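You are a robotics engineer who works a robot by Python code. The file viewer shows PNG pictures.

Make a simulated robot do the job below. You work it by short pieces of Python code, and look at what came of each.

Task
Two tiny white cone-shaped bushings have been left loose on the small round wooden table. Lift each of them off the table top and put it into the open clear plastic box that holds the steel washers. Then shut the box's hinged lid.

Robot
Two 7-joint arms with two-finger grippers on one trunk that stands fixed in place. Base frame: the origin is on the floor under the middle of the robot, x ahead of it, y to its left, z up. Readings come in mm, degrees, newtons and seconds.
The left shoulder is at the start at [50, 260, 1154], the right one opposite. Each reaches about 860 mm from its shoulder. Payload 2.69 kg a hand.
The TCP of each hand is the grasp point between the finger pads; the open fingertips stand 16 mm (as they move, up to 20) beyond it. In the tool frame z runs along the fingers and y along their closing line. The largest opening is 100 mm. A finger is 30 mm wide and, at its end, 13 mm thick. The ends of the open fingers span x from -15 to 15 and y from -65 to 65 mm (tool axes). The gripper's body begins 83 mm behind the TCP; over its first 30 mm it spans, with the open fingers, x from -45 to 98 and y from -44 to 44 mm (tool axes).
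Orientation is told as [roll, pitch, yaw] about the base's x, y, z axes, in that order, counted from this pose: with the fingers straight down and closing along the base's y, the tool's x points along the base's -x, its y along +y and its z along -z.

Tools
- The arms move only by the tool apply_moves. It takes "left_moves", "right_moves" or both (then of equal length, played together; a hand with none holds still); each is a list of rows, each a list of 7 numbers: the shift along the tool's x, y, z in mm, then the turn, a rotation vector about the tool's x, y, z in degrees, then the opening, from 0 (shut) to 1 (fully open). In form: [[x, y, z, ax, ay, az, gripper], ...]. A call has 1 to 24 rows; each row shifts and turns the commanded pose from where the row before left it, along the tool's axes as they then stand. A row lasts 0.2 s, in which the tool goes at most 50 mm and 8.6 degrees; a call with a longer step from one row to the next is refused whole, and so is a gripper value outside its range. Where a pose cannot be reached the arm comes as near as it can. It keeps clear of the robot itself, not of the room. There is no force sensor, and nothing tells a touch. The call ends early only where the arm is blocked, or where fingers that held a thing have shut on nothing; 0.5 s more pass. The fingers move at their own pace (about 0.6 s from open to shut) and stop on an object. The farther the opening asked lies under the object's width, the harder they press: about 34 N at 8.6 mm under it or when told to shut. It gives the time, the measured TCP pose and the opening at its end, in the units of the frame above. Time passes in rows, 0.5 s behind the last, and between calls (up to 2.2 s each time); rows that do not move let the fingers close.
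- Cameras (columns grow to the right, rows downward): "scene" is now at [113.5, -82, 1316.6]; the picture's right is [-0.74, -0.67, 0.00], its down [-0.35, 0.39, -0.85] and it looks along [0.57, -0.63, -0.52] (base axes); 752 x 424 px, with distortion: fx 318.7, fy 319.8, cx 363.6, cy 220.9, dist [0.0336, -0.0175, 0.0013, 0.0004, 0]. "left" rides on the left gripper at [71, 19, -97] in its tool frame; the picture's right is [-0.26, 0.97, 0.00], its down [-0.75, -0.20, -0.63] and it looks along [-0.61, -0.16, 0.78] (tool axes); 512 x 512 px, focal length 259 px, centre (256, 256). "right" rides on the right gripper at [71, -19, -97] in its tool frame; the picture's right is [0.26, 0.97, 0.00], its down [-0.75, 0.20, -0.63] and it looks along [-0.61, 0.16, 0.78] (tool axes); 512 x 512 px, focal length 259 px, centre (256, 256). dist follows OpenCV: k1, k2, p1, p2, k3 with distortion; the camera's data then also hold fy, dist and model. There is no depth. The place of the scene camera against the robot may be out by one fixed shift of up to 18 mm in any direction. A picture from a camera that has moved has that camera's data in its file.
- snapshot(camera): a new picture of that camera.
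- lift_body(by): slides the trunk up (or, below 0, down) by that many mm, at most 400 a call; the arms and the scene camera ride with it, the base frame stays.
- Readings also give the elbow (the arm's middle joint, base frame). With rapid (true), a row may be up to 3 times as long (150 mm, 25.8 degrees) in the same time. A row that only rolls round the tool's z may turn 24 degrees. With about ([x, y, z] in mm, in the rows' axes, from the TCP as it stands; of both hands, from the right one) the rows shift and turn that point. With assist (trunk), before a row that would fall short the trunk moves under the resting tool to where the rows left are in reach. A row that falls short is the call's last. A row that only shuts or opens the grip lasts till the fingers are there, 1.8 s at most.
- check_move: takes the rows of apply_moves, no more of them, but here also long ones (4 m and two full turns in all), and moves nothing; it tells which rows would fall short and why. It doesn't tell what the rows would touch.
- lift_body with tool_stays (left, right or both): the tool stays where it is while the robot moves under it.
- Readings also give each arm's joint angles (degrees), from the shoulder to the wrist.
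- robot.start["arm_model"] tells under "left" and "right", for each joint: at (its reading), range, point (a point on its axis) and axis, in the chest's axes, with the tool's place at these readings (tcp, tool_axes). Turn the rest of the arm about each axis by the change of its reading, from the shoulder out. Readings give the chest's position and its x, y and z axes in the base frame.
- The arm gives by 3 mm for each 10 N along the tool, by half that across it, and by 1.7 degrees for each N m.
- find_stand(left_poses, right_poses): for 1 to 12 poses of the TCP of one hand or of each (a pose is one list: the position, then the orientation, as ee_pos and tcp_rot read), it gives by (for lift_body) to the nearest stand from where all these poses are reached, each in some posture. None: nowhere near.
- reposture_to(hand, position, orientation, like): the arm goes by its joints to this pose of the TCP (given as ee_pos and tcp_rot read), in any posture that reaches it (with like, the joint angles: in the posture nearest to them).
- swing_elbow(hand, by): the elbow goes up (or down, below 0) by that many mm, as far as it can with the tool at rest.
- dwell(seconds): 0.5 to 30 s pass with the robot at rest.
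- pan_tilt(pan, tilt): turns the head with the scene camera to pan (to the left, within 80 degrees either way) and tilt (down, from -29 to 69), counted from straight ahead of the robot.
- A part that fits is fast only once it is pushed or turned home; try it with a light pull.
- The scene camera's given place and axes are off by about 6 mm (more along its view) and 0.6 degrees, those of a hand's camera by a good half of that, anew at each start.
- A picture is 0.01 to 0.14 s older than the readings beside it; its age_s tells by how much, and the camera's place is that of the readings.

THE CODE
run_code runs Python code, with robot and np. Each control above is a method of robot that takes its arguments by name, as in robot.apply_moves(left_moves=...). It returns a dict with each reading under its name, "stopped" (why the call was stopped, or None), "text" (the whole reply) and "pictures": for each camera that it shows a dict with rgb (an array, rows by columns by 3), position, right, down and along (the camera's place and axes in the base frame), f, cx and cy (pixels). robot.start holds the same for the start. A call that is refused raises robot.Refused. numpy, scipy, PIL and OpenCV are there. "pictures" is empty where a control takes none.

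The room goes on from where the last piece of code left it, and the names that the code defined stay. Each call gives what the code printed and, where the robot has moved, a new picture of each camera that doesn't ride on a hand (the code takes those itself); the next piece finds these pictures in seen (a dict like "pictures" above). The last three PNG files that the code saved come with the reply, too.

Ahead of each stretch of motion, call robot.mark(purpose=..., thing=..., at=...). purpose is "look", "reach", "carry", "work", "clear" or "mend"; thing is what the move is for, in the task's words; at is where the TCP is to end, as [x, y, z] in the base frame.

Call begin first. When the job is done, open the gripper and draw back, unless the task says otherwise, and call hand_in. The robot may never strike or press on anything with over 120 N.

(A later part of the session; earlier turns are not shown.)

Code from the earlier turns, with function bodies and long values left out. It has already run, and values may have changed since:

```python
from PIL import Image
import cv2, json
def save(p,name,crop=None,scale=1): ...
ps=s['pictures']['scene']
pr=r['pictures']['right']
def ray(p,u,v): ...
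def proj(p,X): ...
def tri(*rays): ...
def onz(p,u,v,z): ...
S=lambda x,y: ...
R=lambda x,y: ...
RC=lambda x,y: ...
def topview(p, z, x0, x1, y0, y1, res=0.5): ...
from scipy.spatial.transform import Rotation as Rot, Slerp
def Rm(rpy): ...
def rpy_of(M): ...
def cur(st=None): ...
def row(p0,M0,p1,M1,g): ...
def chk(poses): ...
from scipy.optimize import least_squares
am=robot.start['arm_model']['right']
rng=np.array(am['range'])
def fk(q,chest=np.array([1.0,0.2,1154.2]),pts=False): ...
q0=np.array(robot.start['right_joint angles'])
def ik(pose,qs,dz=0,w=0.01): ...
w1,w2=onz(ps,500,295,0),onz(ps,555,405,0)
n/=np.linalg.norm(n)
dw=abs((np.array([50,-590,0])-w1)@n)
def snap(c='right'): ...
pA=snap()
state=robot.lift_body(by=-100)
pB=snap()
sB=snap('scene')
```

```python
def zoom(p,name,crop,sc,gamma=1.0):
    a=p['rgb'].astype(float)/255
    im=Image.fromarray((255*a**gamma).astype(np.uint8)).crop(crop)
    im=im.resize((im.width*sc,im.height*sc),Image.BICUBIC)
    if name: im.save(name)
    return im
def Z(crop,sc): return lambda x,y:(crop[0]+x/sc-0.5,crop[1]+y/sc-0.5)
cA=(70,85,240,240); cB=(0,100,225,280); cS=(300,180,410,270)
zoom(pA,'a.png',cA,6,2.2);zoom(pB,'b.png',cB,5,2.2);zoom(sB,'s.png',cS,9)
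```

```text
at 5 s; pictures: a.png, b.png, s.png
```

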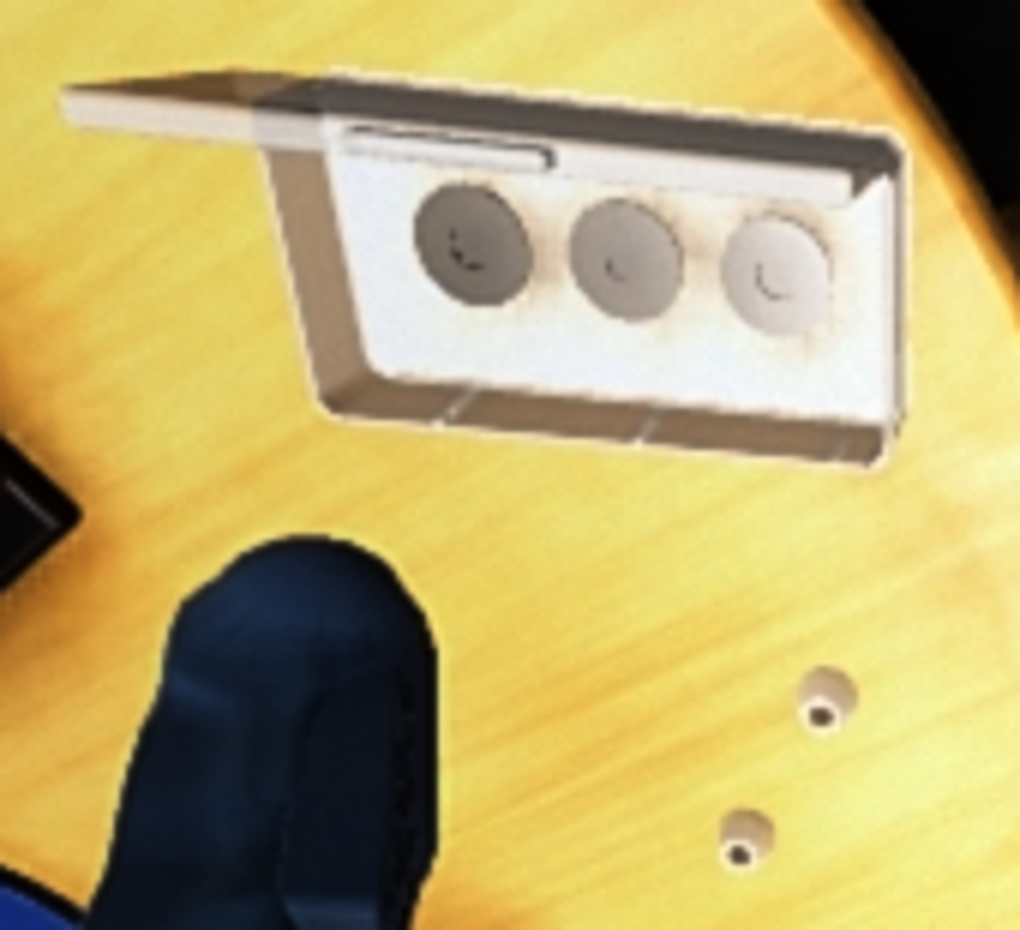

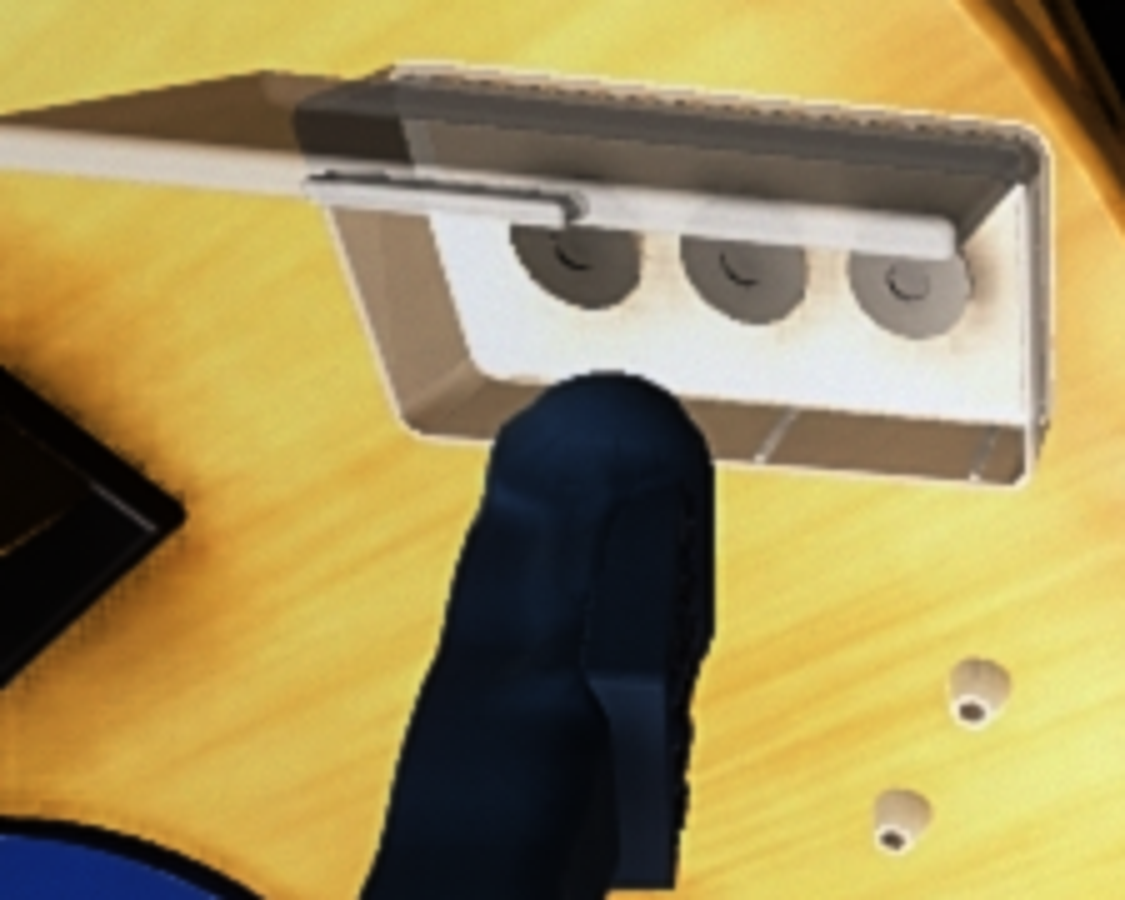

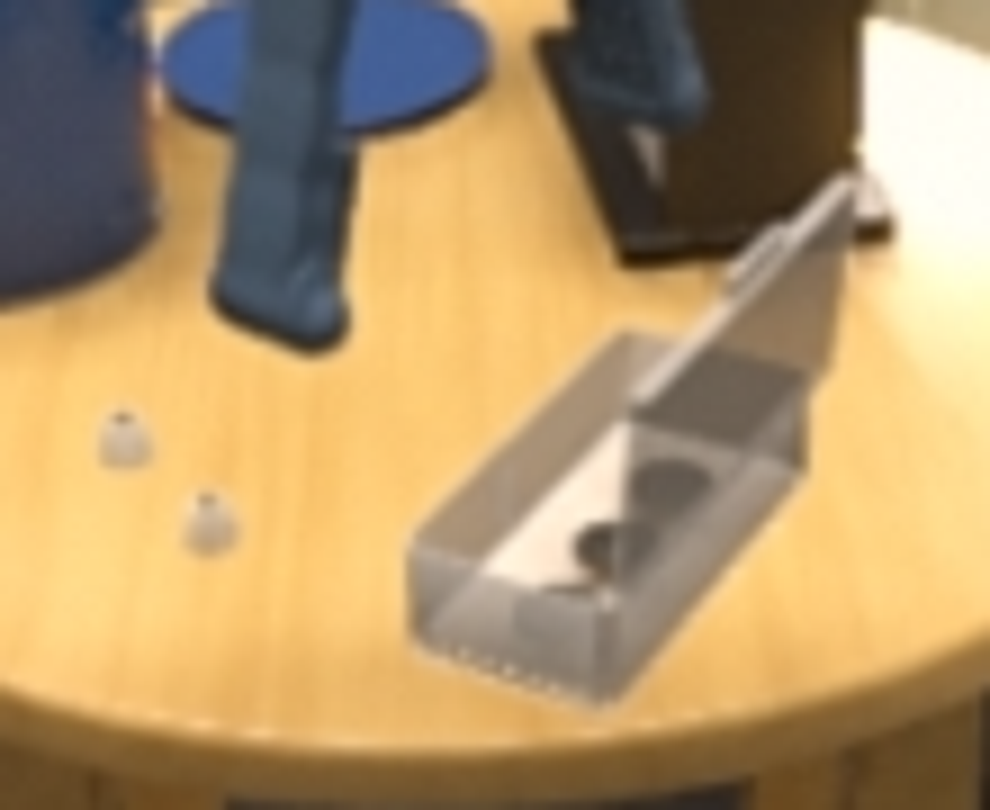

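```python
A=Z(cA,6);B=Z(cB,5)
def T(nm,a=None,b=None,r0=None):
    rs=[]
    if a: rs.append(ray(pA,*A(*a)))
    if b: rs.append(ray(pB,*B(*b)))
    if r0: rs.append(ray(pr,*RC(*r0)))
    print(nm,*tri(*rs))
T('b1 top',(821,716),(972,711),(680,463))
T('b2 top',(739,854),(892,839),(641,547))
T('b1 top',(821,716),(972,711))
T('b2 top',(739,854),(892,839))
T('washer r',(776,277),(909,284),(603,217))
T('washer m',(626,262),(744,266))
T('washer l',(472,246),(577,252))
T('far right top',(880,470),(1027,490),(682,337))
T('far left top',(322,417),(407,437))
T('lid top r',(852,188),(955,238),(585,265))
T('lid top l',(62,105),None,(116,265))
T('tab r',(552,157),(575,208))
T('tab l',(340,140),(310,188))
T('black corner',(82,514),(187,516),(184,378))
T('near r bottom',(905,135),(1048,130),(672,133))
T('near l bottom',(328,68),(392,63))
T('hinge l',(235,68),(265,70),(235,170))
```

```text
b1 top [ 609.8 -467.8  802.3] [0.2, 0.6, 0.6]
b2 top [ 656.5 -479.3  803.8] [0.2, 0.6, 0.5]
b1 top [ 609.  -468.   803.3] [0.3, 0.3]
b2 top [ 655.4 -479.4  805. ] [0.3, 0.3]
washer r [ 514.1 -500.4  797. ] [0.6, 0.8, 0.5]
washer m [ 518.9 -529.6  805.2] [0.1, 0.1]
washer l [ 527.1 -560.   804.4] [0.3, 0.3]
far right top [ 538.  -468.   819.9] [0.7, 0.3, 0.7]
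far left top [ 562.7 -579.8  828.3] [0.1, 0.1]
lid top r [ 472.1 -482.   884.2] [0.3, 0.7, 0.7]
lid top l [ 500.4 -596.1  887.9] [0.4, 0.4]
tab r [ 480.3 -524.4  895.6] [0.1, 0.1]
tab l [ 489.1 -554.7  894.1] [0.0, 0.0]
black corner [ 619.  -642.5  798.2] [0.2, 0.1, 0.2]
near r bottom [ 478.9 -481.1  794.6] [0.3, 0.4, 0.7]
near l bottom [ 501.8 -586.9  811.8] [0.0, 0.0]
hinge l [ 501.8 -594.3  833.1] [0.5, 0.2, 0.7]
at 5 s; pictures: none, as the robot has not moved
```

```python
from scipy.interpolate import CubicSpline, PchipInterpolator
grip=1.0
def plan(wps,n,g=None,gspan=(0,1),start=None):
    # wps: list of poses [x,y,z,r,p,y]; smooth path through them with eased timing
    p0,M0=start or cur()
    P=np.array([np.r_[p0,rpy_of(M0)]]+[np.array(w,float) for w in wps])
    d=np.linalg.norm(np.diff(P[:,:3],axis=0),axis=1)+2*np.linalg.norm(np.diff(P[:,3:],axis=0),axis=1)+1e-6
    s=np.r_[0,np.cumsum(d)]/d.sum()
    f=PchipInterpolator(s,P)
    rows=[];p,M=p0,M0
    g1=grip if g is None else g
    for i in range(1,n+1):
        t=i/n; u=0.25*t+0.75*(3*t*t-2*t**3)
        q=f(u);p1,M1=q[:3],Rm(q[3:])
        k=np.clip((t-gspan[0])/(gspan[1]-gspan[0]),0,1)
        rows.append([float(x) for x in row(p,M,p1,M1,grip+(g1-grip)*k)]);p,M=p1,M1
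    return rows
def run(rows,**kw):
    global state,grip
    state=robot.apply_moves(right_moves=rows,**kw); grip=rows[-1][6]
    print('t',state['time'],'pos',state['right_ee_pos'],'rot',state['right_tcp_rot'],'w',state['right_gripper_width'],'stopped',state['stopped'],'q',state['right_joint angles'])
    return state
rows=plan([[609,-468,855,0,0,10]],8,g=0.36)
print(robot.check_move(right_moves=rows)['text'])
robot.mark(purpose='reach',thing='first white bushing',at=[609,-468,811])
run(rows)
pC=snap(); sC=snap('scene'); lC=snap('left'); stC=state
save(pC,'c.png',None,2)
```

```text
every row is in reach
t 7.4 pos [609.2, -469.8, 854.9] rot [-0.2, -0.1, 10.1] w 35.8 stopped None q [85.3, 46.9, -79.2, 54.3, 83.0, -94.0, -3.2]
at 7 s; pictures: scene, c.png
```

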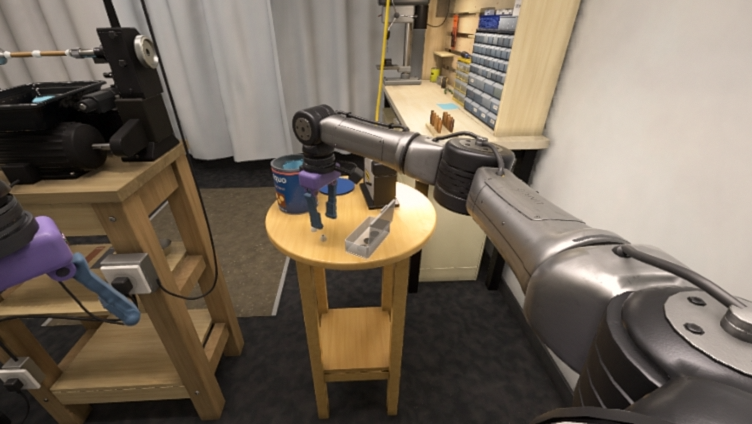

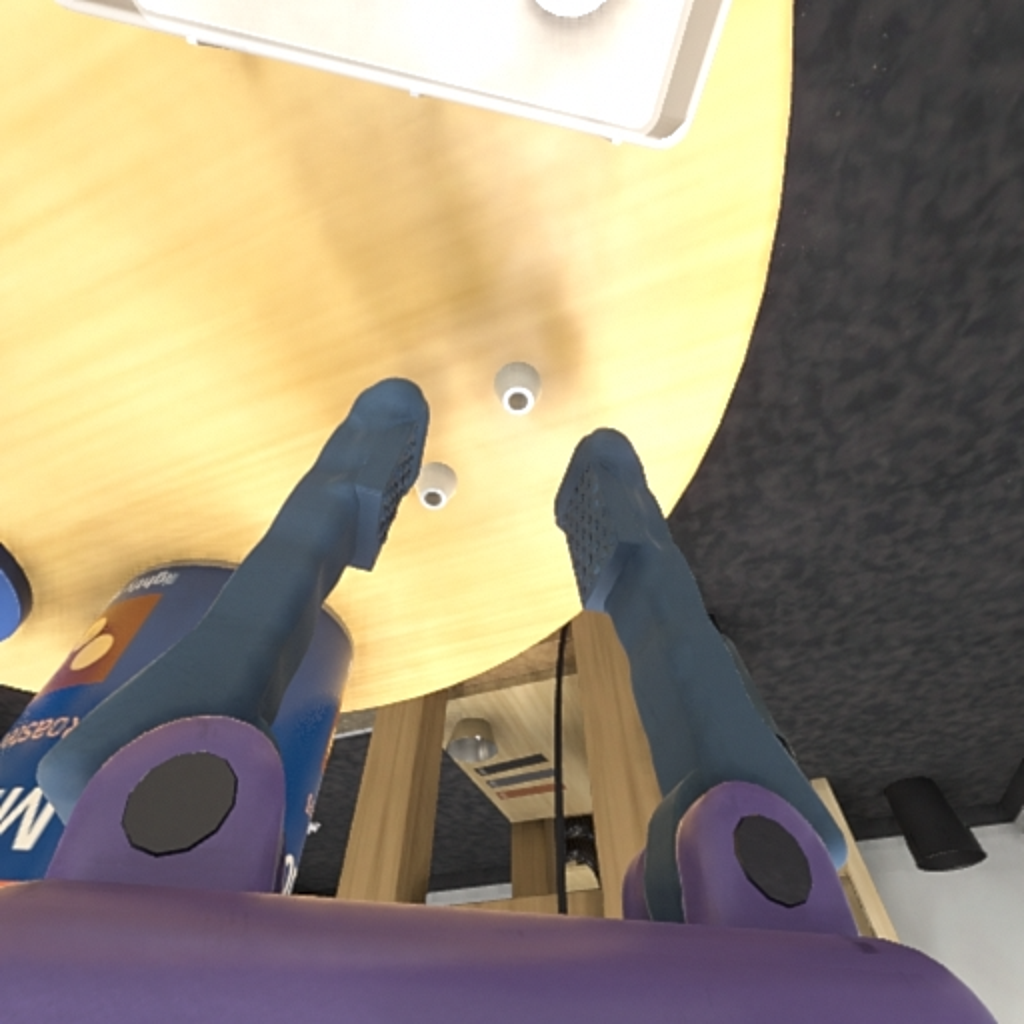

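```python
cC=(195,165,295,265)
zoom(pC,'c.png',cC,10,1.8)
C=lambda x,y:(x/2-0.5,y/2-0.5)
print(tri(ray(pC,*C(518,401)),ray(pB,*B(972,711)),ray(pA,*A(821,716))))
print(tri(ray(pC,*C(433,498.5)),ray(pB,*B(892,839)),ray(pA,*A(739,854))))
print(tri(ray(pC,*C(518,401)),ray(pB,*B(972,711))))
print(tri(ray(pC,*C(433,498.5)),ray(pB,*B(892,839))))
# wood-grain plane sweep
def tv(p,z,x0,x1,y0,y1,res):
    xs=np.arange(x1,x0,-res); ys=np.arange(y1,y0,-res)
    XX,YY=np.meshgrid(xs,ys,indexing='ij')
    uv=proj(p,np.stack([XX.ravel(),YY.ravel(),np.full(XX.size,z)],1)).reshape(XX.shape+(2,)).astype(np.float32)
    return cv2.remap(p['rgb'],uv[...,0],uv[...,1],cv2.INTER_CUBIC)
ims=[topview(p,821,450,700,-620,-420,0.4) for p in (pA,pB,pC)]
Image.fromarray((255*(np.hstack(ims)/255.)**2).astype(np.uint8)).save('t.png')
zoom(sC,'s.png',(280,140,420,270),7)
```

```text
(array([ 608. , -467.7,  805.1]), [0.7, 0.7, 0.1])
(array([ 653.8, -479.1,  807.4]), [0.7, 0.7, 0.2])
(array([ 608.1, -467.7,  805.2]), [0.7, 0.7])
(array([ 653.8, -479.2,  807.6]), [0.7, 0.7])
at 7 s; pictures: c.png, t.png, s.png
```

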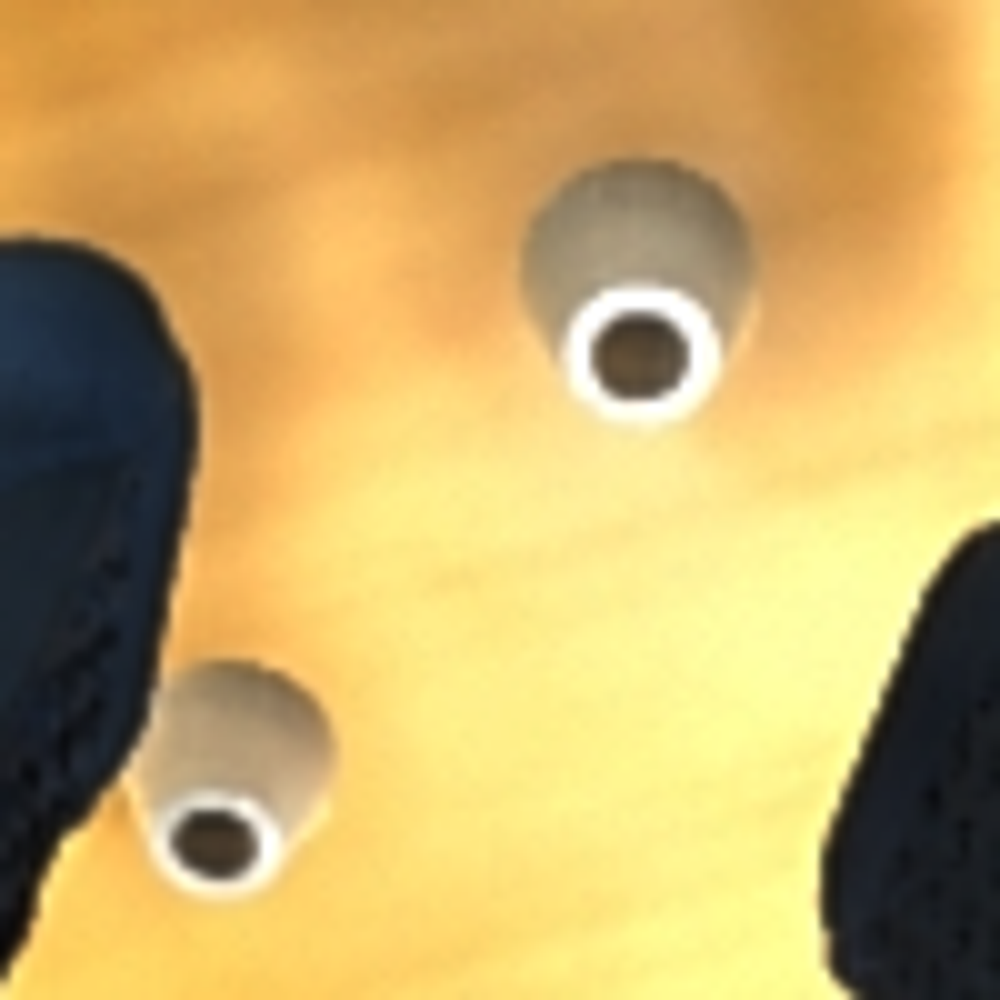

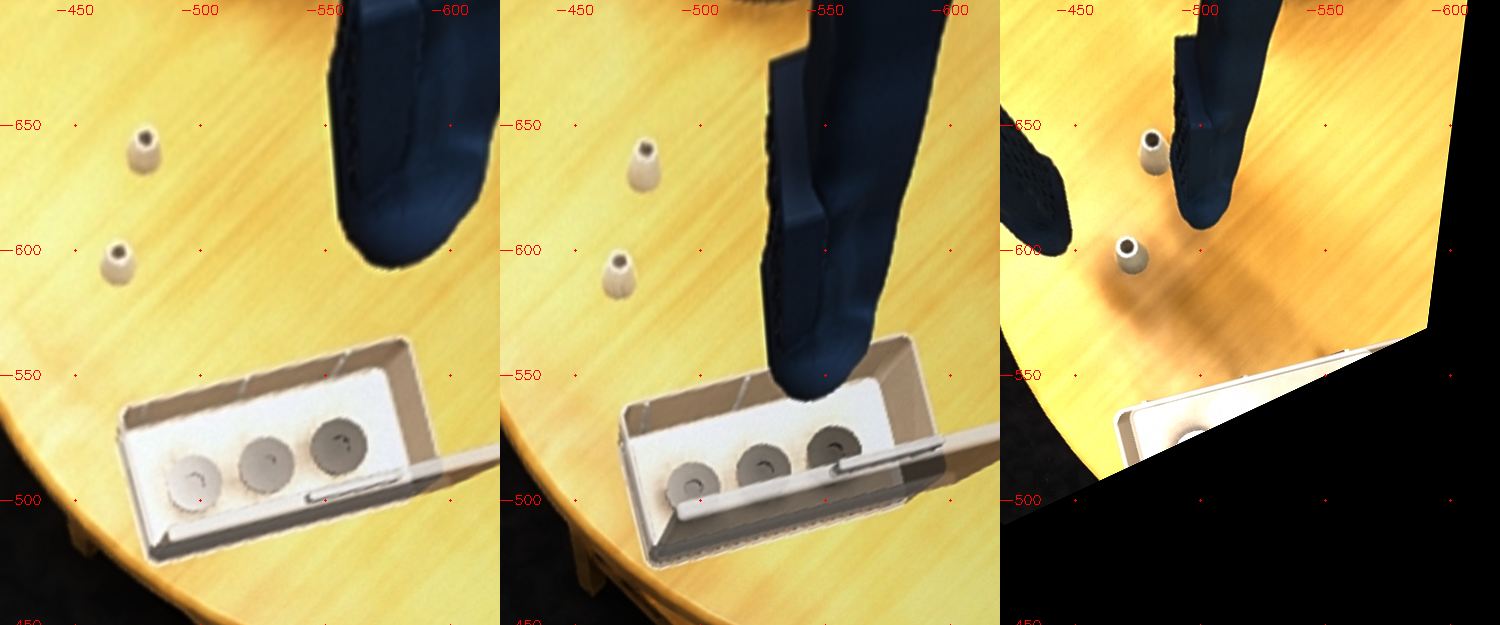

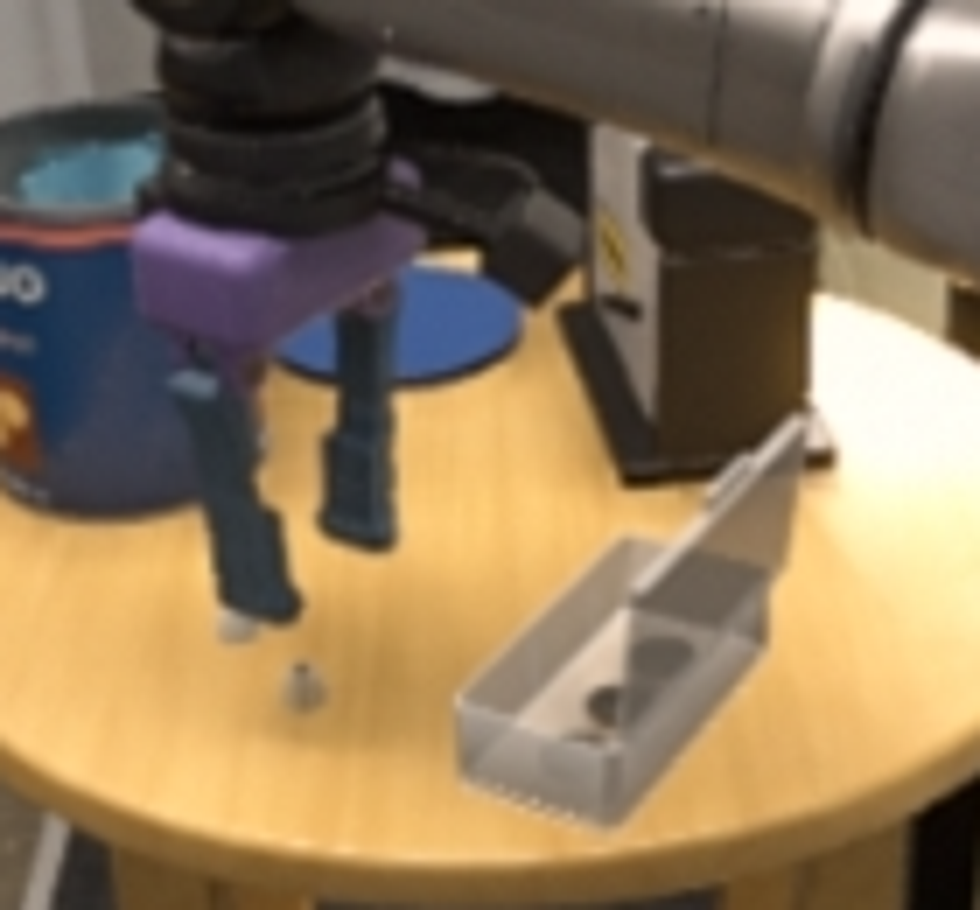

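```python
Cz=Z(cC,10)
pics={'0':pr,'A':pA,'B':pB,'C':pC}
obs={
'b1':{'0':RC(680,463),'A':A(821,716),'B':B(972,711),'C':Cz(640,355)},
'b2':{'0':RC(641,547),'A':A(739,854),'B':B(892,839),'C':Cz(214,843)},
'wr':{'A':A(776,277),'B':B(909,284)},
'blk':{'0':RC(184,378),'A':A(82,514),'B':B(187,516)},
}
sift=cv2.SIFT_create(contrastThreshold=0.015)
def feats(p):
    g=cv2.resize(cv2.cvtColor(p['rgb'],cv2.COLOR_RGB2GRAY),None,fx=2,fy=2,interpolation=cv2.INTER_CUBIC)
    k,d=sift.detectAndCompute(g,None)
    return np.array([[(q.pt[0]+0.25)/2-0.5,(q.pt[1]+0.25)/2-0.5] for q in k]),d
F={k:feats(p) for k,p in pics.items()}
def addmatches(a,b):
    m=cv2.BFMatcher().knnMatch(F[a][1],F[b][1],k=2);n=0
    for x,y in m:
        if x.distance<0.7*y.distance:
            ua,ub=F[a][0][x.queryIdx],F[b][0][x.trainIdx]
            if np.linalg.norm(ua-ub)<4: continue
            X,_=tri(ray(pics[a],*ua),ray(pics[b],*ub))
            if (X-pics[a]['position'])@pics[a]['along']<60 or X[2]<-100: continue
            if np.linalg.norm(proj(pics[a],X)[0]-ua)<2.0 and np.linalg.norm(proj(pics[b],X)[0]-ub)<2.5:
                obs[f'{a}{b}{n}']={a:ua,b:ub};n+=1
    print(a,b,n)
for a,b in (('0','A'),('A','B'),('0','B'),('B','C'),('A','C')): addmatches(a,b)
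def adj(p,dr,dt=np.zeros(3),nr=np.zeros(3),nt=np.zeros(3)):
    M=np.stack([p['right'],p['down'],p['along']],1)
    M2=Rot.from_rotvec(nr,degrees=True).as_matrix()@M@Rot.from_rotvec(dr,degrees=True).as_matrix()
    q=dict(p);q['right'],q['down'],q['along']=M2.T;q['position']=p['position']+M@dt+nt
    return q
from scipy.sparse import lil_matrix
def BA(extra=None,srot=0.08,spos=0.5):
    keys=list(pics);names=list(obs)
    def cams(x): return {k:adj(pics[k],x[:3],x[3:6],x[6+6*i:9+6*i],x[9+6*i:12+6*i]) for i,k in enumerate(keys)}
    def solve(cs,o):
        rs=[ray(cs[k],*u) for k,u in o.items()]
        X=tri(*rs)[0]
        A_=np.zeros((3,3));b=np.zeros(3)
        for oo,d in rs:
            M=(np.eye(3)-np.outer(d,d))/np.sum((X-oo)**2);A_+=M;b+=M@oo
        return np.linalg.solve(A_,b)
    def f(x):
        cs=cams(x);r_=[];Xs={}
        for n in names:
            X=solve(cs,obs[n]);Xs[n]=X
            for k,u in obs[n].items(): r_+=list((proj(cs[k],X)[0]-u)/(0.2 if n in('b1','b2') else 0.4))
        r_+=list(x[:3]/0.4)+list(x[3:6]/2.5)
        for i in range(len(keys)): r_+=list(x[6+6*i:9+6*i]/srot)+list(x[9+6*i:12+6*i]/spos)
        r_.append((Xs['b1'][2]-Xs['b2'][2])/0.3)
        return np.array(r_)
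    s=least_squares(f,np.zeros(6+6*len(keys)),loss='soft_l1',max_nfev=15,diff_step=None)
    cs=cams(s.x)
    return s.x,cs,{n:solve(cs,obs[n]) for n in names}
x,cs,Xs=BA()
np.set_printoptions(precision=2)
print(x.reshape(-1,6)); print({n:Xs[n] for n in ('b1','b2','wr','blk')})
zz=np.array([X[2] for X in Xs.values()]); print('floor',np.median(zz[abs(zz)<60]),np.sort(zz[(zz>770)&(zz<830)]))
```

```text
0 A 156
A B 198
0 B 84
B C 60
A C 55
[[-0.2   0.09  0.23  0.01  0.05  0.01]
 [-0.01  0.01  0.02 -0.22 -0.36  0.2 ]
 [-0.02 -0.02  0.03  0.18  0.2  -0.15]
 [-0.   -0.04  0.    0.23  0.65 -0.12]
 [ 0.05  0.05 -0.07 -0.19 -0.35  0.08]]
{'b1': array([ 609.2 , -466.6 ,  804.52]), 'b2': array([ 656.92, -478.21,  804.9 ]), 'wr': array([ 511.47, -497.54,  807.66]), 'blk': array([ 620.26, -641.81,  796.93])}
floor 2.6240159254347226 [772.58 772.58 782.76 784.14 784.14 786.49 787.29 787.29 787.36 789.9
 789.9  790.07 791.65 792.3  792.35 792.96 794.39 795.69 795.88 795.95
 796.41 796.84 796.93 798.08 799.68 801.3  801.7  802.87 804.52 804.72
 804.9  805.95 806.2  806.62 806.76 807.02 807.66 807.7  811.51 811.51
 811.99 814.28 814.67 820.21 821.77 827.82]
at 7 s; pictures: none, as the robot has not moved
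```

```python
DR=x[:3].copy()
def circ(c,r,n=60):
    t=np.linspace(0,2*np.pi,n);return np.array(c)+r*np.stack([np.cos(t),np.sin(t),0*t],1)
def draw(im,p,crop,sc,P,col=(255,0,0),dots=False):
    uv=(proj(p,P)+0.5-np.array(crop[:2]))*sc
    if dots:
        for u in uv: cv2.circle(im,tuple(int(v) for v in u),3,col,-1)
    else: cv2.polylines(im,[uv.astype(np.int32)],False,col,1,cv2.LINE_AA)
for nm,pts in (('b1',[(520,268),(553,193),(640,157),(725,192),(758,268)]),('b2',[(165,685),(232,660),(305,687),(337,748)])):
    c=Xs[nm]
    s=least_squares(lambda v:[np.linalg.norm(onz(cs['C'],*Cz(*q),v[0])[:2]-c[:2])-v[1] for q in pts],[790,7]);print(nm,s.x,s.fun)
cF=(150,160,350,330)
im=np.array(zoom(pC,None,cF,5,0.7))
p,M=cur()
pc=adj(pC,DR)
for sy in (-1,1):
    P=np.array([[15,sy*18,0],[15,sy*21,20],[-15,sy*21,20],[-15,sy*18,0],[15,sy*18,0]])@M.T+p
    draw(im,pc,cF,5,P)
draw(im,pc,cF,5,np.array([[0,0,0],[0,0,20],[0,0,50],[0,0,64]])@M.T+p,(0,255,0),True)
Image.fromarray(im).save('c.png')
# hub discs of the two fingers: symmetric about tool y=0
for u,v in ((181,803),(772,859)):
    o,d=ray(pc,*C(u,v)); o=M.T@(o-p); d=M.T@d
    print([o+d*(xx-o[0])/d[0] for xx in (16,18,20,22)])
for u,v in ((371,570),(584,609),(381,492),(620,543)):
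    o,d=ray(pc,*C(u,v)); o=M.T@(o-p); d=M.T@d
    print([o+d*(xx-o[0])/d[0] for xx in (11,13,15)])
```

```text
b1 [792.45   7.93] [-0.04 -0.06  0.04  0.    0.05]
b2 [792.76   7.67] [-0.53  0.08  0.24  0.21]
[array([ 16.  , -34.4 , -78.37]), array([ 18.  , -33.82, -79.08]), array([ 20.  , -33.24, -79.79]), array([ 22.  , -32.66, -80.49])]
[array([ 16.  ,  26.41, -78.36]), array([ 18.  ,  24.83, -79.07]), array([ 20.  ,  23.24, -79.77]), array([ 22.  ,  21.66, -80.48])]
[array([ 11.  , -24.41, -41.68]), array([ 13.  , -24.2 , -43.52]), array([ 15.  , -24.  , -45.37])]
[array([ 11.  ,  10.48, -42.1 ]), array([ 13.  ,   9.55, -43.93]), array([ 15.  ,   8.62, -45.76])]
[array([ 11.  , -26.56, -22.32]), array([ 13.  , -26.29, -24.8 ]), array([ 15.  , -26.01, -27.28])]
[array([ 11.  ,  20.18, -23.35]), array([ 13.  ,  18.93, -25.8 ]), array([ 15.  ,  17.68, -28.24])]
at 7 s; pictures: c.png
```

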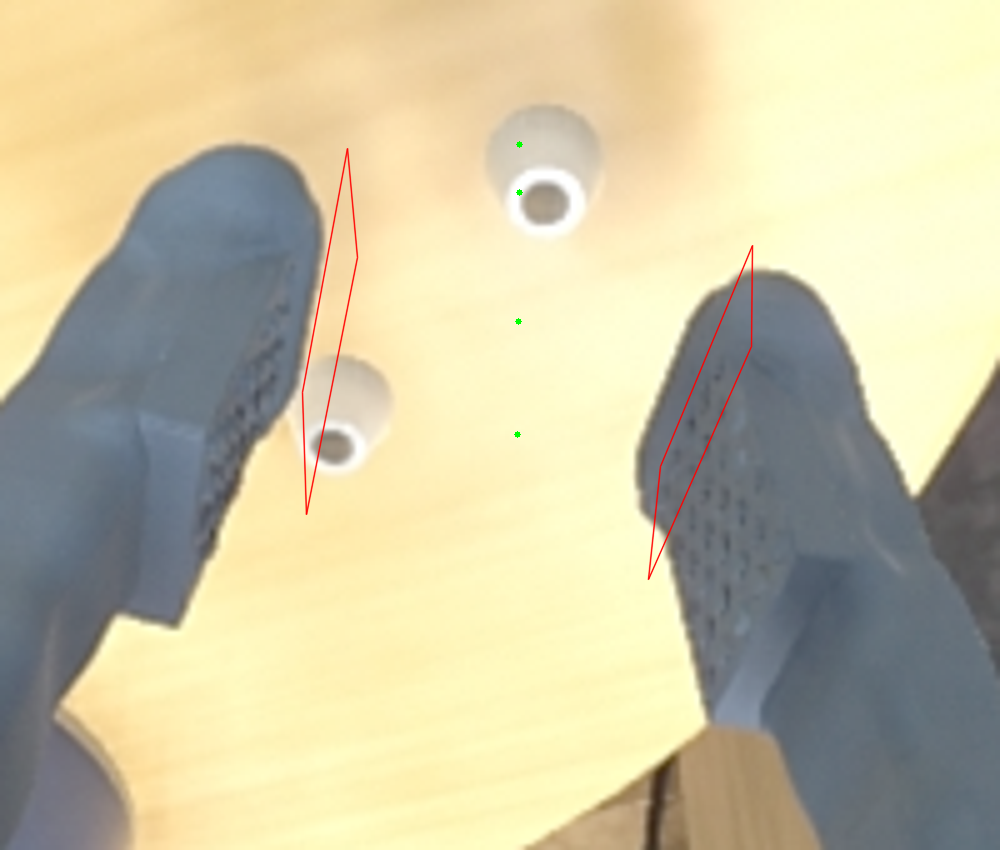

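```python
def tipfit(p,st,c0,r0,a0,a1):
    pc=adj(p,DR); pp,M=cur(st)
    img=p['rgb'].astype(np.float32); ds=[]
    for a in np.radians(np.linspace(a0,a1,25)):
        rr=np.arange(r0-5,r0+5,0.1)
        u=(c0[0]+rr*np.cos(a)).astype(np.float32)[None];v=(c0[1]-rr*np.sin(a)).astype(np.float32)[None]
        pr_=cv2.remap(img,u,v,cv2.INTER_CUBIC)[0]
        g=np.linalg.norm(pr_[8:]-pr_[:-8],axis=1);i=g.argmax()+4
        ds.append(M.T@ray(pc,u[0,i],v[0,i])[1])
    ds=np.array(ds); w=np.linalg.lstsq(ds,np.ones(len(ds)),rcond=None)[0]
    c=M.T@ray(pc,*c0)[1]
    s=least_squares(lambda v:np.arccos(ds@(np.r_[v[:2],1]/np.linalg.norm(np.r_[v[:2],1])))-v[2],[c[0]/c[2],c[1]/c[2],0.06])
    d=np.r_[s.x[:2],1];return d/np.linalg.norm(d),s.x[2],np.std(s.fun)*259
stB={'right_ee_pos':[479.8,-433.7,959.9],'right_tcp_rot':[0.1,0.1,4.9]}
o=cur(stC)[1].T@(pC['position']-cur(stC)[0]);print('cam',o)
for p_,st,L,Rr in ((pB,stB,((120,196),22),((362,249),18)),(pC,stC,((196,208),20),((302,230),16))):
    d1,a1,e1=tipfit(p_,st,*L,10,160);d2,a2,e2=tipfit(p_,st,*Rr,10,130)
    print(d1/d1[2],d2/d2[2],a1,a2,e1,e2)
    for zc in (8,10,12,14):
        k=zc-o[2];c1=o+d1/d1[2]*k;c2=o+d2/d2[2]*k
        r1=a1*np.linalg.norm(c1-o);r2=a2*np.linalg.norm(c2-o)
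        print('  ',c1,c2,'r',round(r1,1),round(r2,1),'span',round(c2[1]-c1[1]+r1+r2,1),'gap',round(c2[1]-c1[1]-r1-r2,1))
print(proj(lC,[Xs['b1'],cur()[0]]))
zoom(lC,'l.png',(0,240,130,420),6)
```

```text
cam [ 72.27 -18.12 -98.26]
[-0.61 -0.41  1.  ] [-0.6   0.69  1.  ] 0.06373219297768408 0.05387886865579394 0.5430775418364492 0.2703624806819606
   [  7.76 -61.99   8.  ] [ 8.9  55.34  8.  ] r 8.4 7.8 span 133.5 gap 101.2
   [  6.55 -62.81  10.  ] [ 7.71 56.73 10.  ] r 8.6 7.9 span 136.0 gap 103.1
   [  5.34 -63.64  12.  ] [ 6.52 58.11 12.  ] r 8.7 8.0 span 138.5 gap 105.0
   [  4.12 -64.46  14.  ] [ 5.33 59.49 14.  ] r 8.9 8.2 span 141.0 gap 106.9
[-0.59 -0.11  1.  ] [-0.58  0.38  1.  ] 0.0683019957190326 0.05703010474442583 0.594885690286968 0.31882375155539605
   [  9.29 -29.3    8.  ] [10.47 22.    8.  ] r 8.5 7.4 span 67.1 gap 35.4
   [  8.1  -29.51  10.  ] [ 9.31 22.75 10.  ] r 8.6 7.5 span 68.4 gap 36.1
   [  6.92 -29.72  12.  ] [ 8.15 23.51 12.  ] r 8.8 7.7 span 69.7 gap 36.8
   [  5.73 -29.93  14.  ] [ 6.98 24.26 14.  ] r 8.9 7.8 span 70.9 gap 37.4
[[  4.14 310.17]
 [-24.42 338.64]]
at 7 s; pictures: l.png
```

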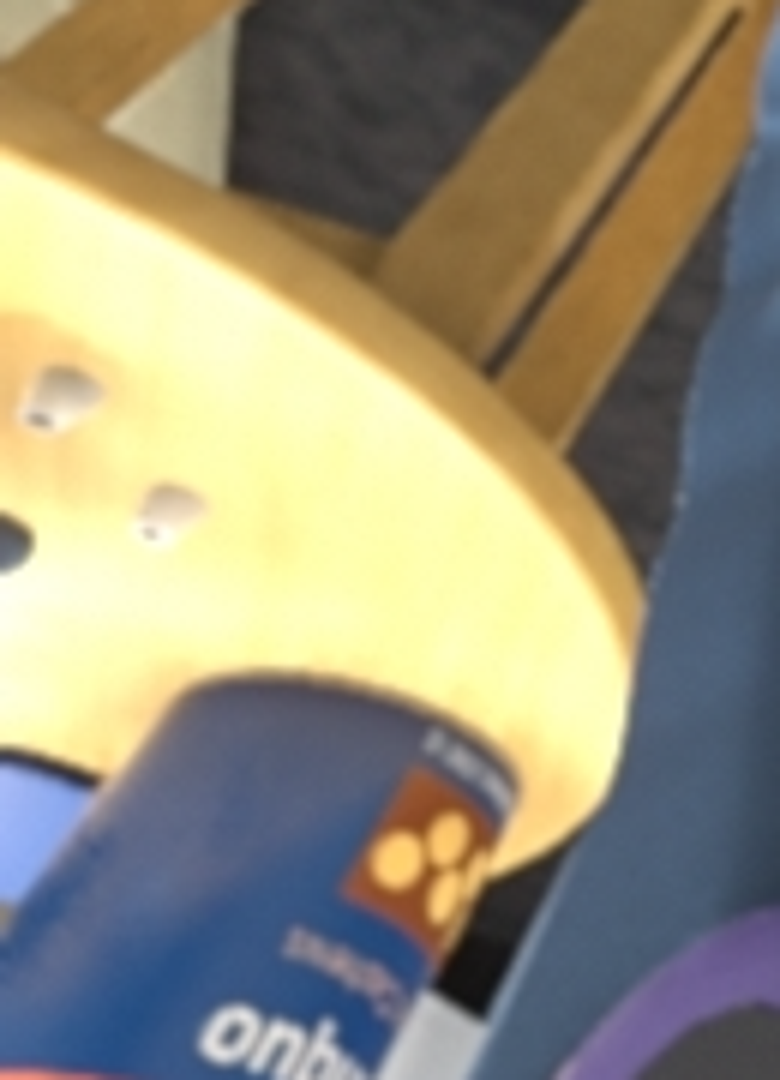

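```python
DT=np.array([-1.3,3.5,1.0])   # true minus given camera place, tool axes
def cal(p,st):
    q=adj(p,DR); q['position']=q['position']+cur(st)[1]@DT; return q
robot.mark(purpose='reach',thing='first white bushing',at=[607,-463.6,813])
run(plan([[607,-463.6,813,0,0,10]],5,g=0.30))
pD=snap();stD=state
p,M=cur();print(M.T@(Xs['b1']+M@DT-p))
zoom(pD,'d.png',cF,5,1.0)
zoom(snap('scene'),'s.png',(280,160,420,270),7)
```

```text
t 8.7 pos [609.0, -463.5, 813.3] rot [0.3, 0.1, 10.1] w 30.1 stopped None q [82.1, 46.8, -81.4, 54.8, 84.3, -89.2, -2.5]
[-0.97  0.37  9.76]
at 9 s; pictures: scene, d.png, s.png
```

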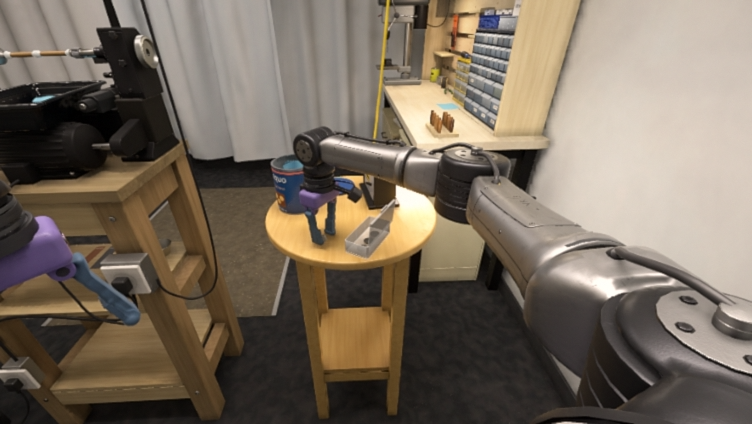

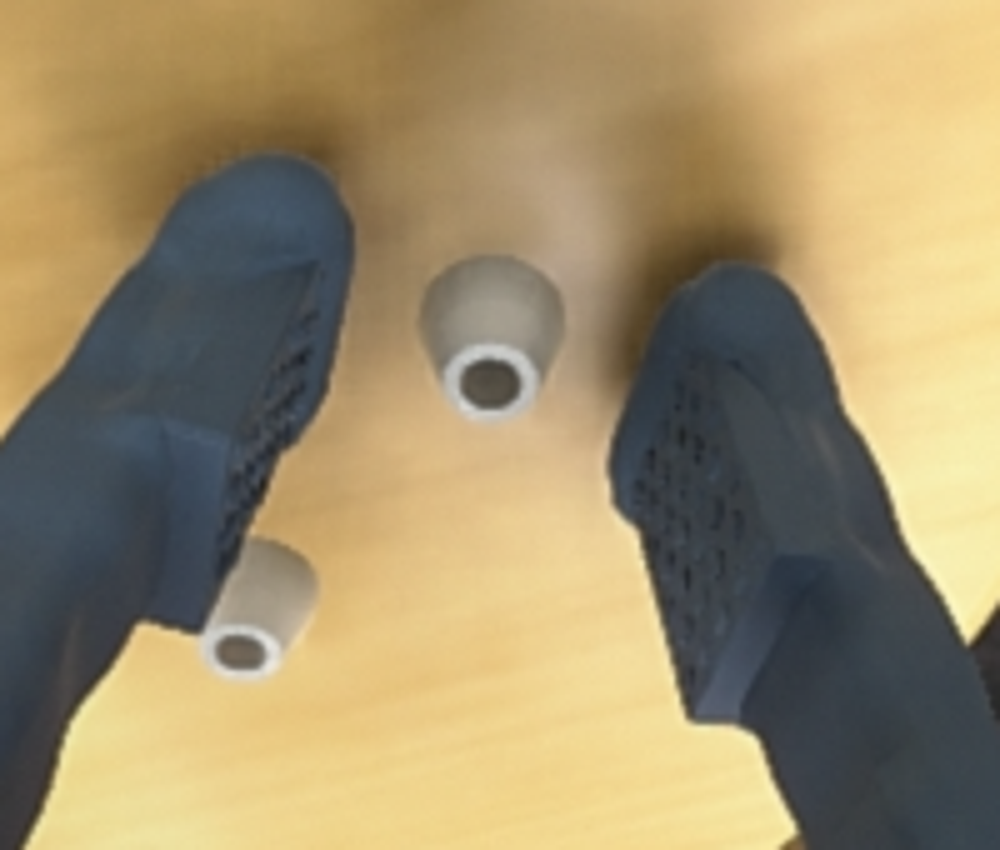

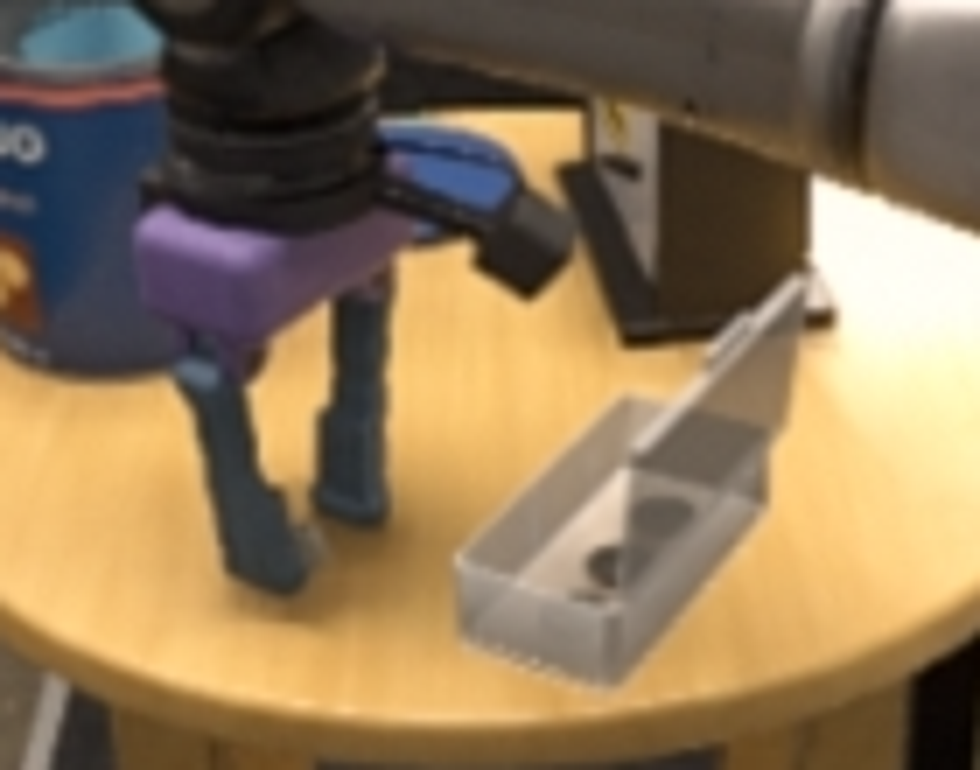

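```python
Fz=Z(cF,5)
cD_=cal(pD,stD);cC_=cal(pC,stC);cB_=cal(pB,stB)
for d,c,b in (((491,383),Cz(640,355),B(972,711)),((241,652),Cz(214,843),B(892,839))):
    print(tri(ray(cD_,*Fz(*d)),ray(cC_,*c)),tri(ray(cD_,*Fz(*d)),ray(cC_,*c),ray(cB_,*b)))
# scene camera: bushing base and fingertip
sD=snap('scene')
cs_=(305,220,345,255)
im1=np.array(zoom(sB,None,cs_,14));im2=np.array(zoom(sD,None,cs_,14))
b1=Xs['b1']+M@DT
off=np.array(Z(cS,9)(207,499))-proj(sB,b1)[0];print(off)
sD2=dict(sD);sD2['cx']+=off[0];sD2['cy']+=off[1]
for im in (im1,im2):
    draw(im,sD2,cs_,14,circ(b1,4.7));draw(im,sD2,cs_,14,circ(b1-[0,0,12],7.8))
for sy in (-1,1):
  for sx in (-1,1):
    c=p+M@np.array([sx*8,sy*22.5,13]);t=np.linspace(0,6.3,40)
    draw(im2,sD2,cs_,14,c+7*(np.outer(np.cos(t),sD['right'])+np.outer(np.sin(t),sD['down'])),(0,255,0))
Image.fromarray(np.hstack([im1,im2])).save('s.png')
```

```text
(array([ 610.55, -462.4 ,  802.34]), [0.1, 0.1]) (array([ 608.53, -463.44,  805.67]), [0.2, 0.5, 0.5])
(array([ 660.44, -473.58,  800.64]), [0.2, 0.2]) (array([ 655.34, -474.74,  806.09]), [0.8, 0.7, 0.6])
[8.54 0.37]
at 9 s; pictures: s.png
```

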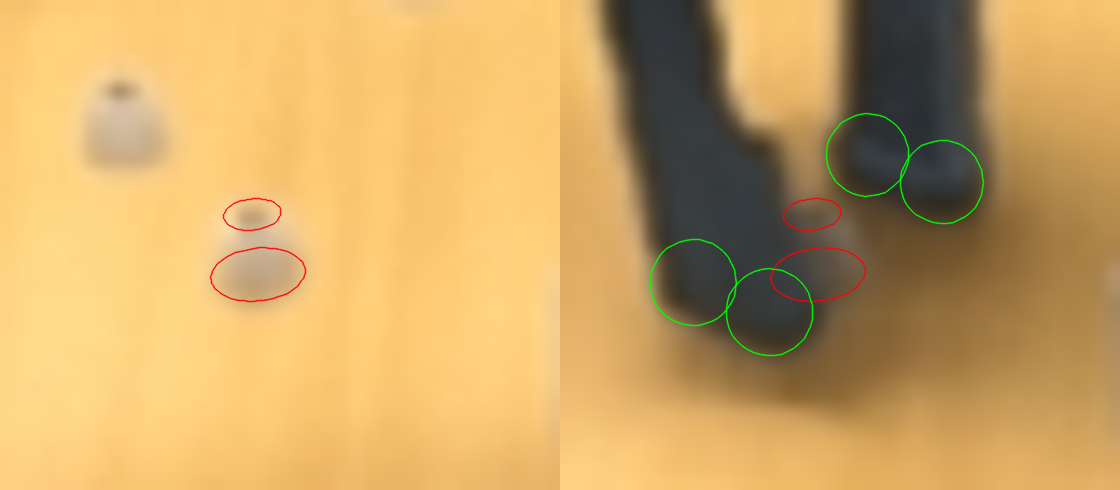

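```python
run([[0.5,0,1.2,0,0,0,0.22],[0,0,0,0,0,0,0.14],[0,0,0,0,0,0,0.06]])
pE=snap()
im1=np.array(zoom(pE,None,(190,170,310,300),5))
if state['right_gripper_width']>8:
    robot.mark(purpose='carry',thing='first white bushing',at=[600,-472,862])
    run(plan([[608.5,-463.5,835,0,0,10],[600,-472,862,0,0,11]],5))
pF=snap();stF=state
im2=np.array(zoom(pF,None,(190,170,310,300),5))
Image.fromarray(np.hstack([im1,im2])).save('e.png');save(pF,'f.png',None,2)
```

```text
t 9.8 pos [607.4, -461.7, 811.0] rot [0.3, 0.0, 10.1] w 10.8 stopped None q [82.0, 46.9, -81.4, 55.1, 84.2, -89.1, -2.3]
t 11.3 pos [599.9, -471.7, 863.8] rot [-0.4, 0.1, 10.7] w 10.8 stopped None q [86.3, 49.1, -79.8, 57.9, 83.6, -95.0, -2.4]
at 11 s; pictures: scene, e.png, f.png
```

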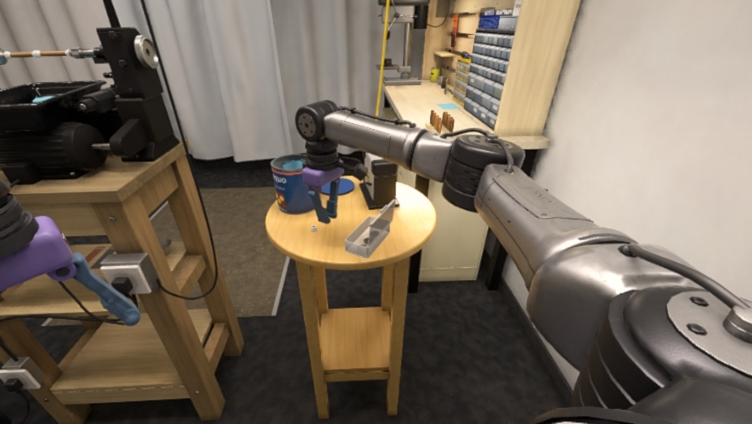

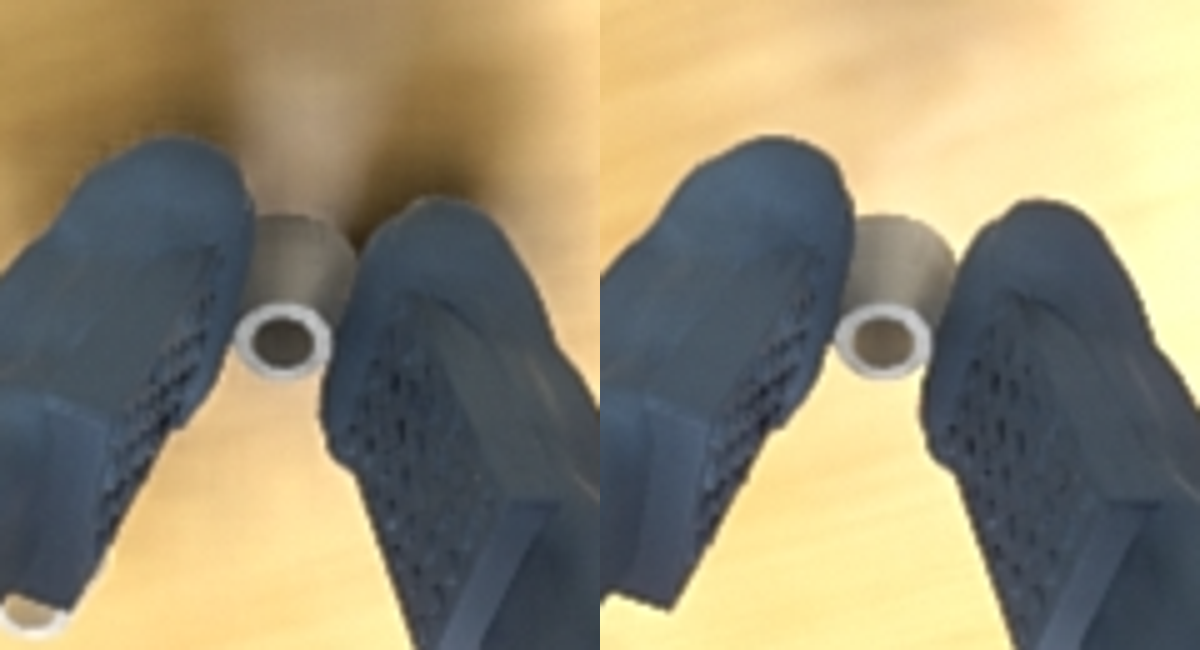

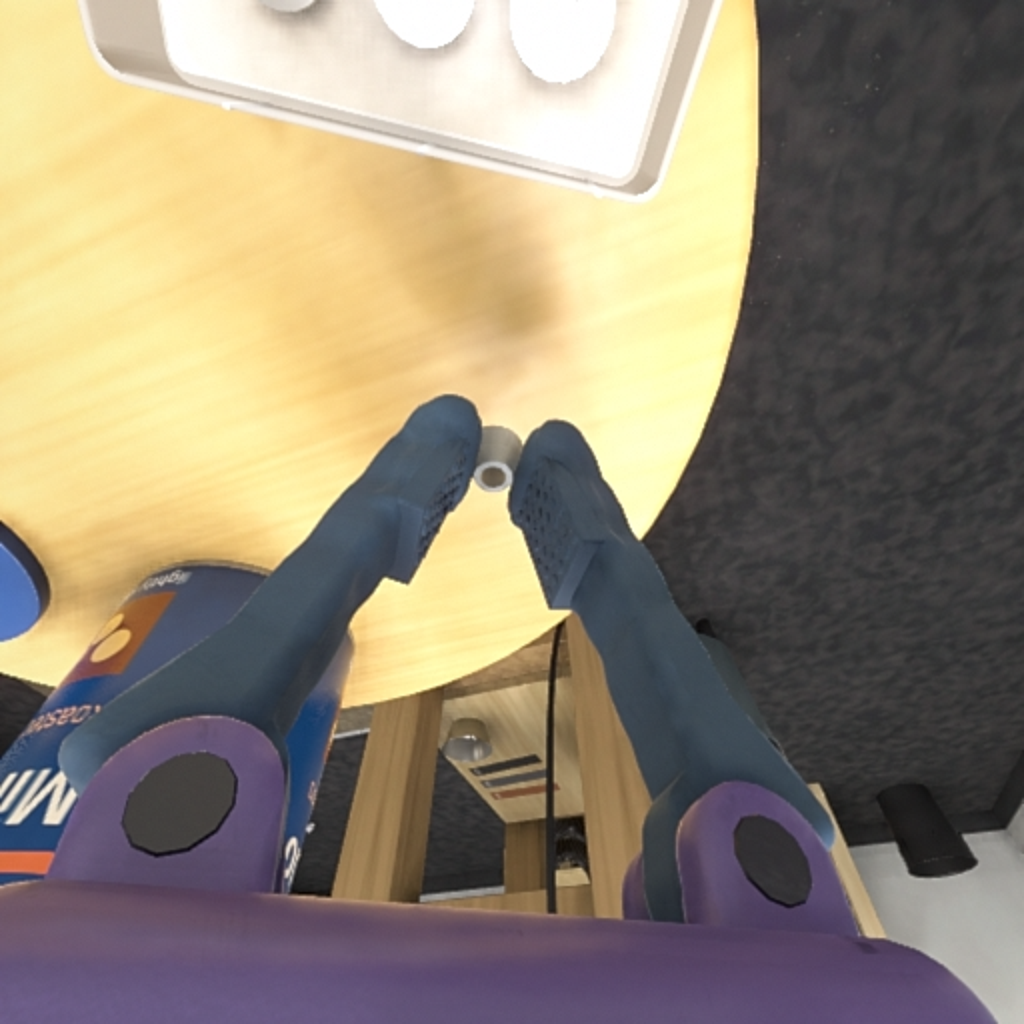

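```python
stA={'right_ee_pos':[479.4,-436.2,1060.9],'right_tcp_rot':[0.1,0.2,4.9]}
cA_=cal(pA,stA);cF_=cal(pF,stF);c0_=cal(pr,robot.start)
def T2(nm,a=None,b=None,f=None,r0=None):
    rs=[]
    if a: rs.append(ray(cA_,*A(*a)))
    if b: rs.append(ray(cB_,*B(*b)))
    if f: rs.append(ray(cF_,*C(*f)))
    if r0: rs.append(ray(c0_,*RC(*r0)))
    X,e=tri(*rs);print(nm,X,e);return X
T2('washer r',(776,277),(909,284),(563,22))
T2('washer m far edge',(630,323),(757,324),(428,48))
T2('rib r',(836,464),(972,484),(597,192))
T2('rib m',(638,444),(760,463),(426,150))
T2('rib l',(437,427),None,(229,106))
T2('corner r',(879,465),(1025,485),(650,195))
T2('corner l',(323,412),(410,432),(104,68))
T2('floor corner l',(376,372),(480,370),(178,70))
T2('floor corner r',(888,418),(1020,422),(630,175))
T2('lid top r',(852,188),(955,238),None,(585,265))
T2('lid top l',(62,105),None,None,(116,265))
T2('tab r',(552,157),(575,208))
T2('tab l',(340,140),(310,188))
T2('hinge l',(235,68),(265,70),None,(235,170))
ims=[np.vstack([topview(p_,z,460,590,-610,-450,0.3) for z in (826,803)]) for p_ in (cA_,cB_,cF_)]
Image.fromarray((255*(np.hstack(ims)/255.)**2.5).astype(np.uint8)).save('t.png')
```

```text
washer r [ 514.85 -494.56  799.51] [0.7, 1.1, 1.6]
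washer m far edge [ 532.37 -521.05  802.23] [1.3, 1.3, 2.3]
rib r [ 539.05 -473.37  824.64] [0.7, 0.6, 0.2]
rib m [ 547.57 -511.87  827.06] [0.7, 1.0, 1.4]
rib l [ 559.54 -552.1   822.54] [1.6, 1.6]
corner r [ 534.27 -463.83  828.65] [0.4, 0.5, 0.3]
corner l [ 563.7  -574.97  824.45] [0.7, 1.2, 1.9]
floor corner l [ 562.58 -574.05  797.64] [1.0, 1.6, 2.0]
floor corner r [ 532.47 -466.25  807.15] [1.3, 2.5, 1.6]
lid top r [ 473.21 -477.39  884.34] [0.3, 0.9, 0.7]
lid top l [ 501.31 -591.12  887.4 ] [0.3, 0.3]
tab r [ 481.27 -519.64  895.26] [0.4, 0.4]
tab l [ 490.05 -549.88  893.65] [0.2, 0.2]
hinge l [ 502.6 -588.9  833.1] [0.4, 0.4, 0.6]
at 11 s; pictures: t.png
```

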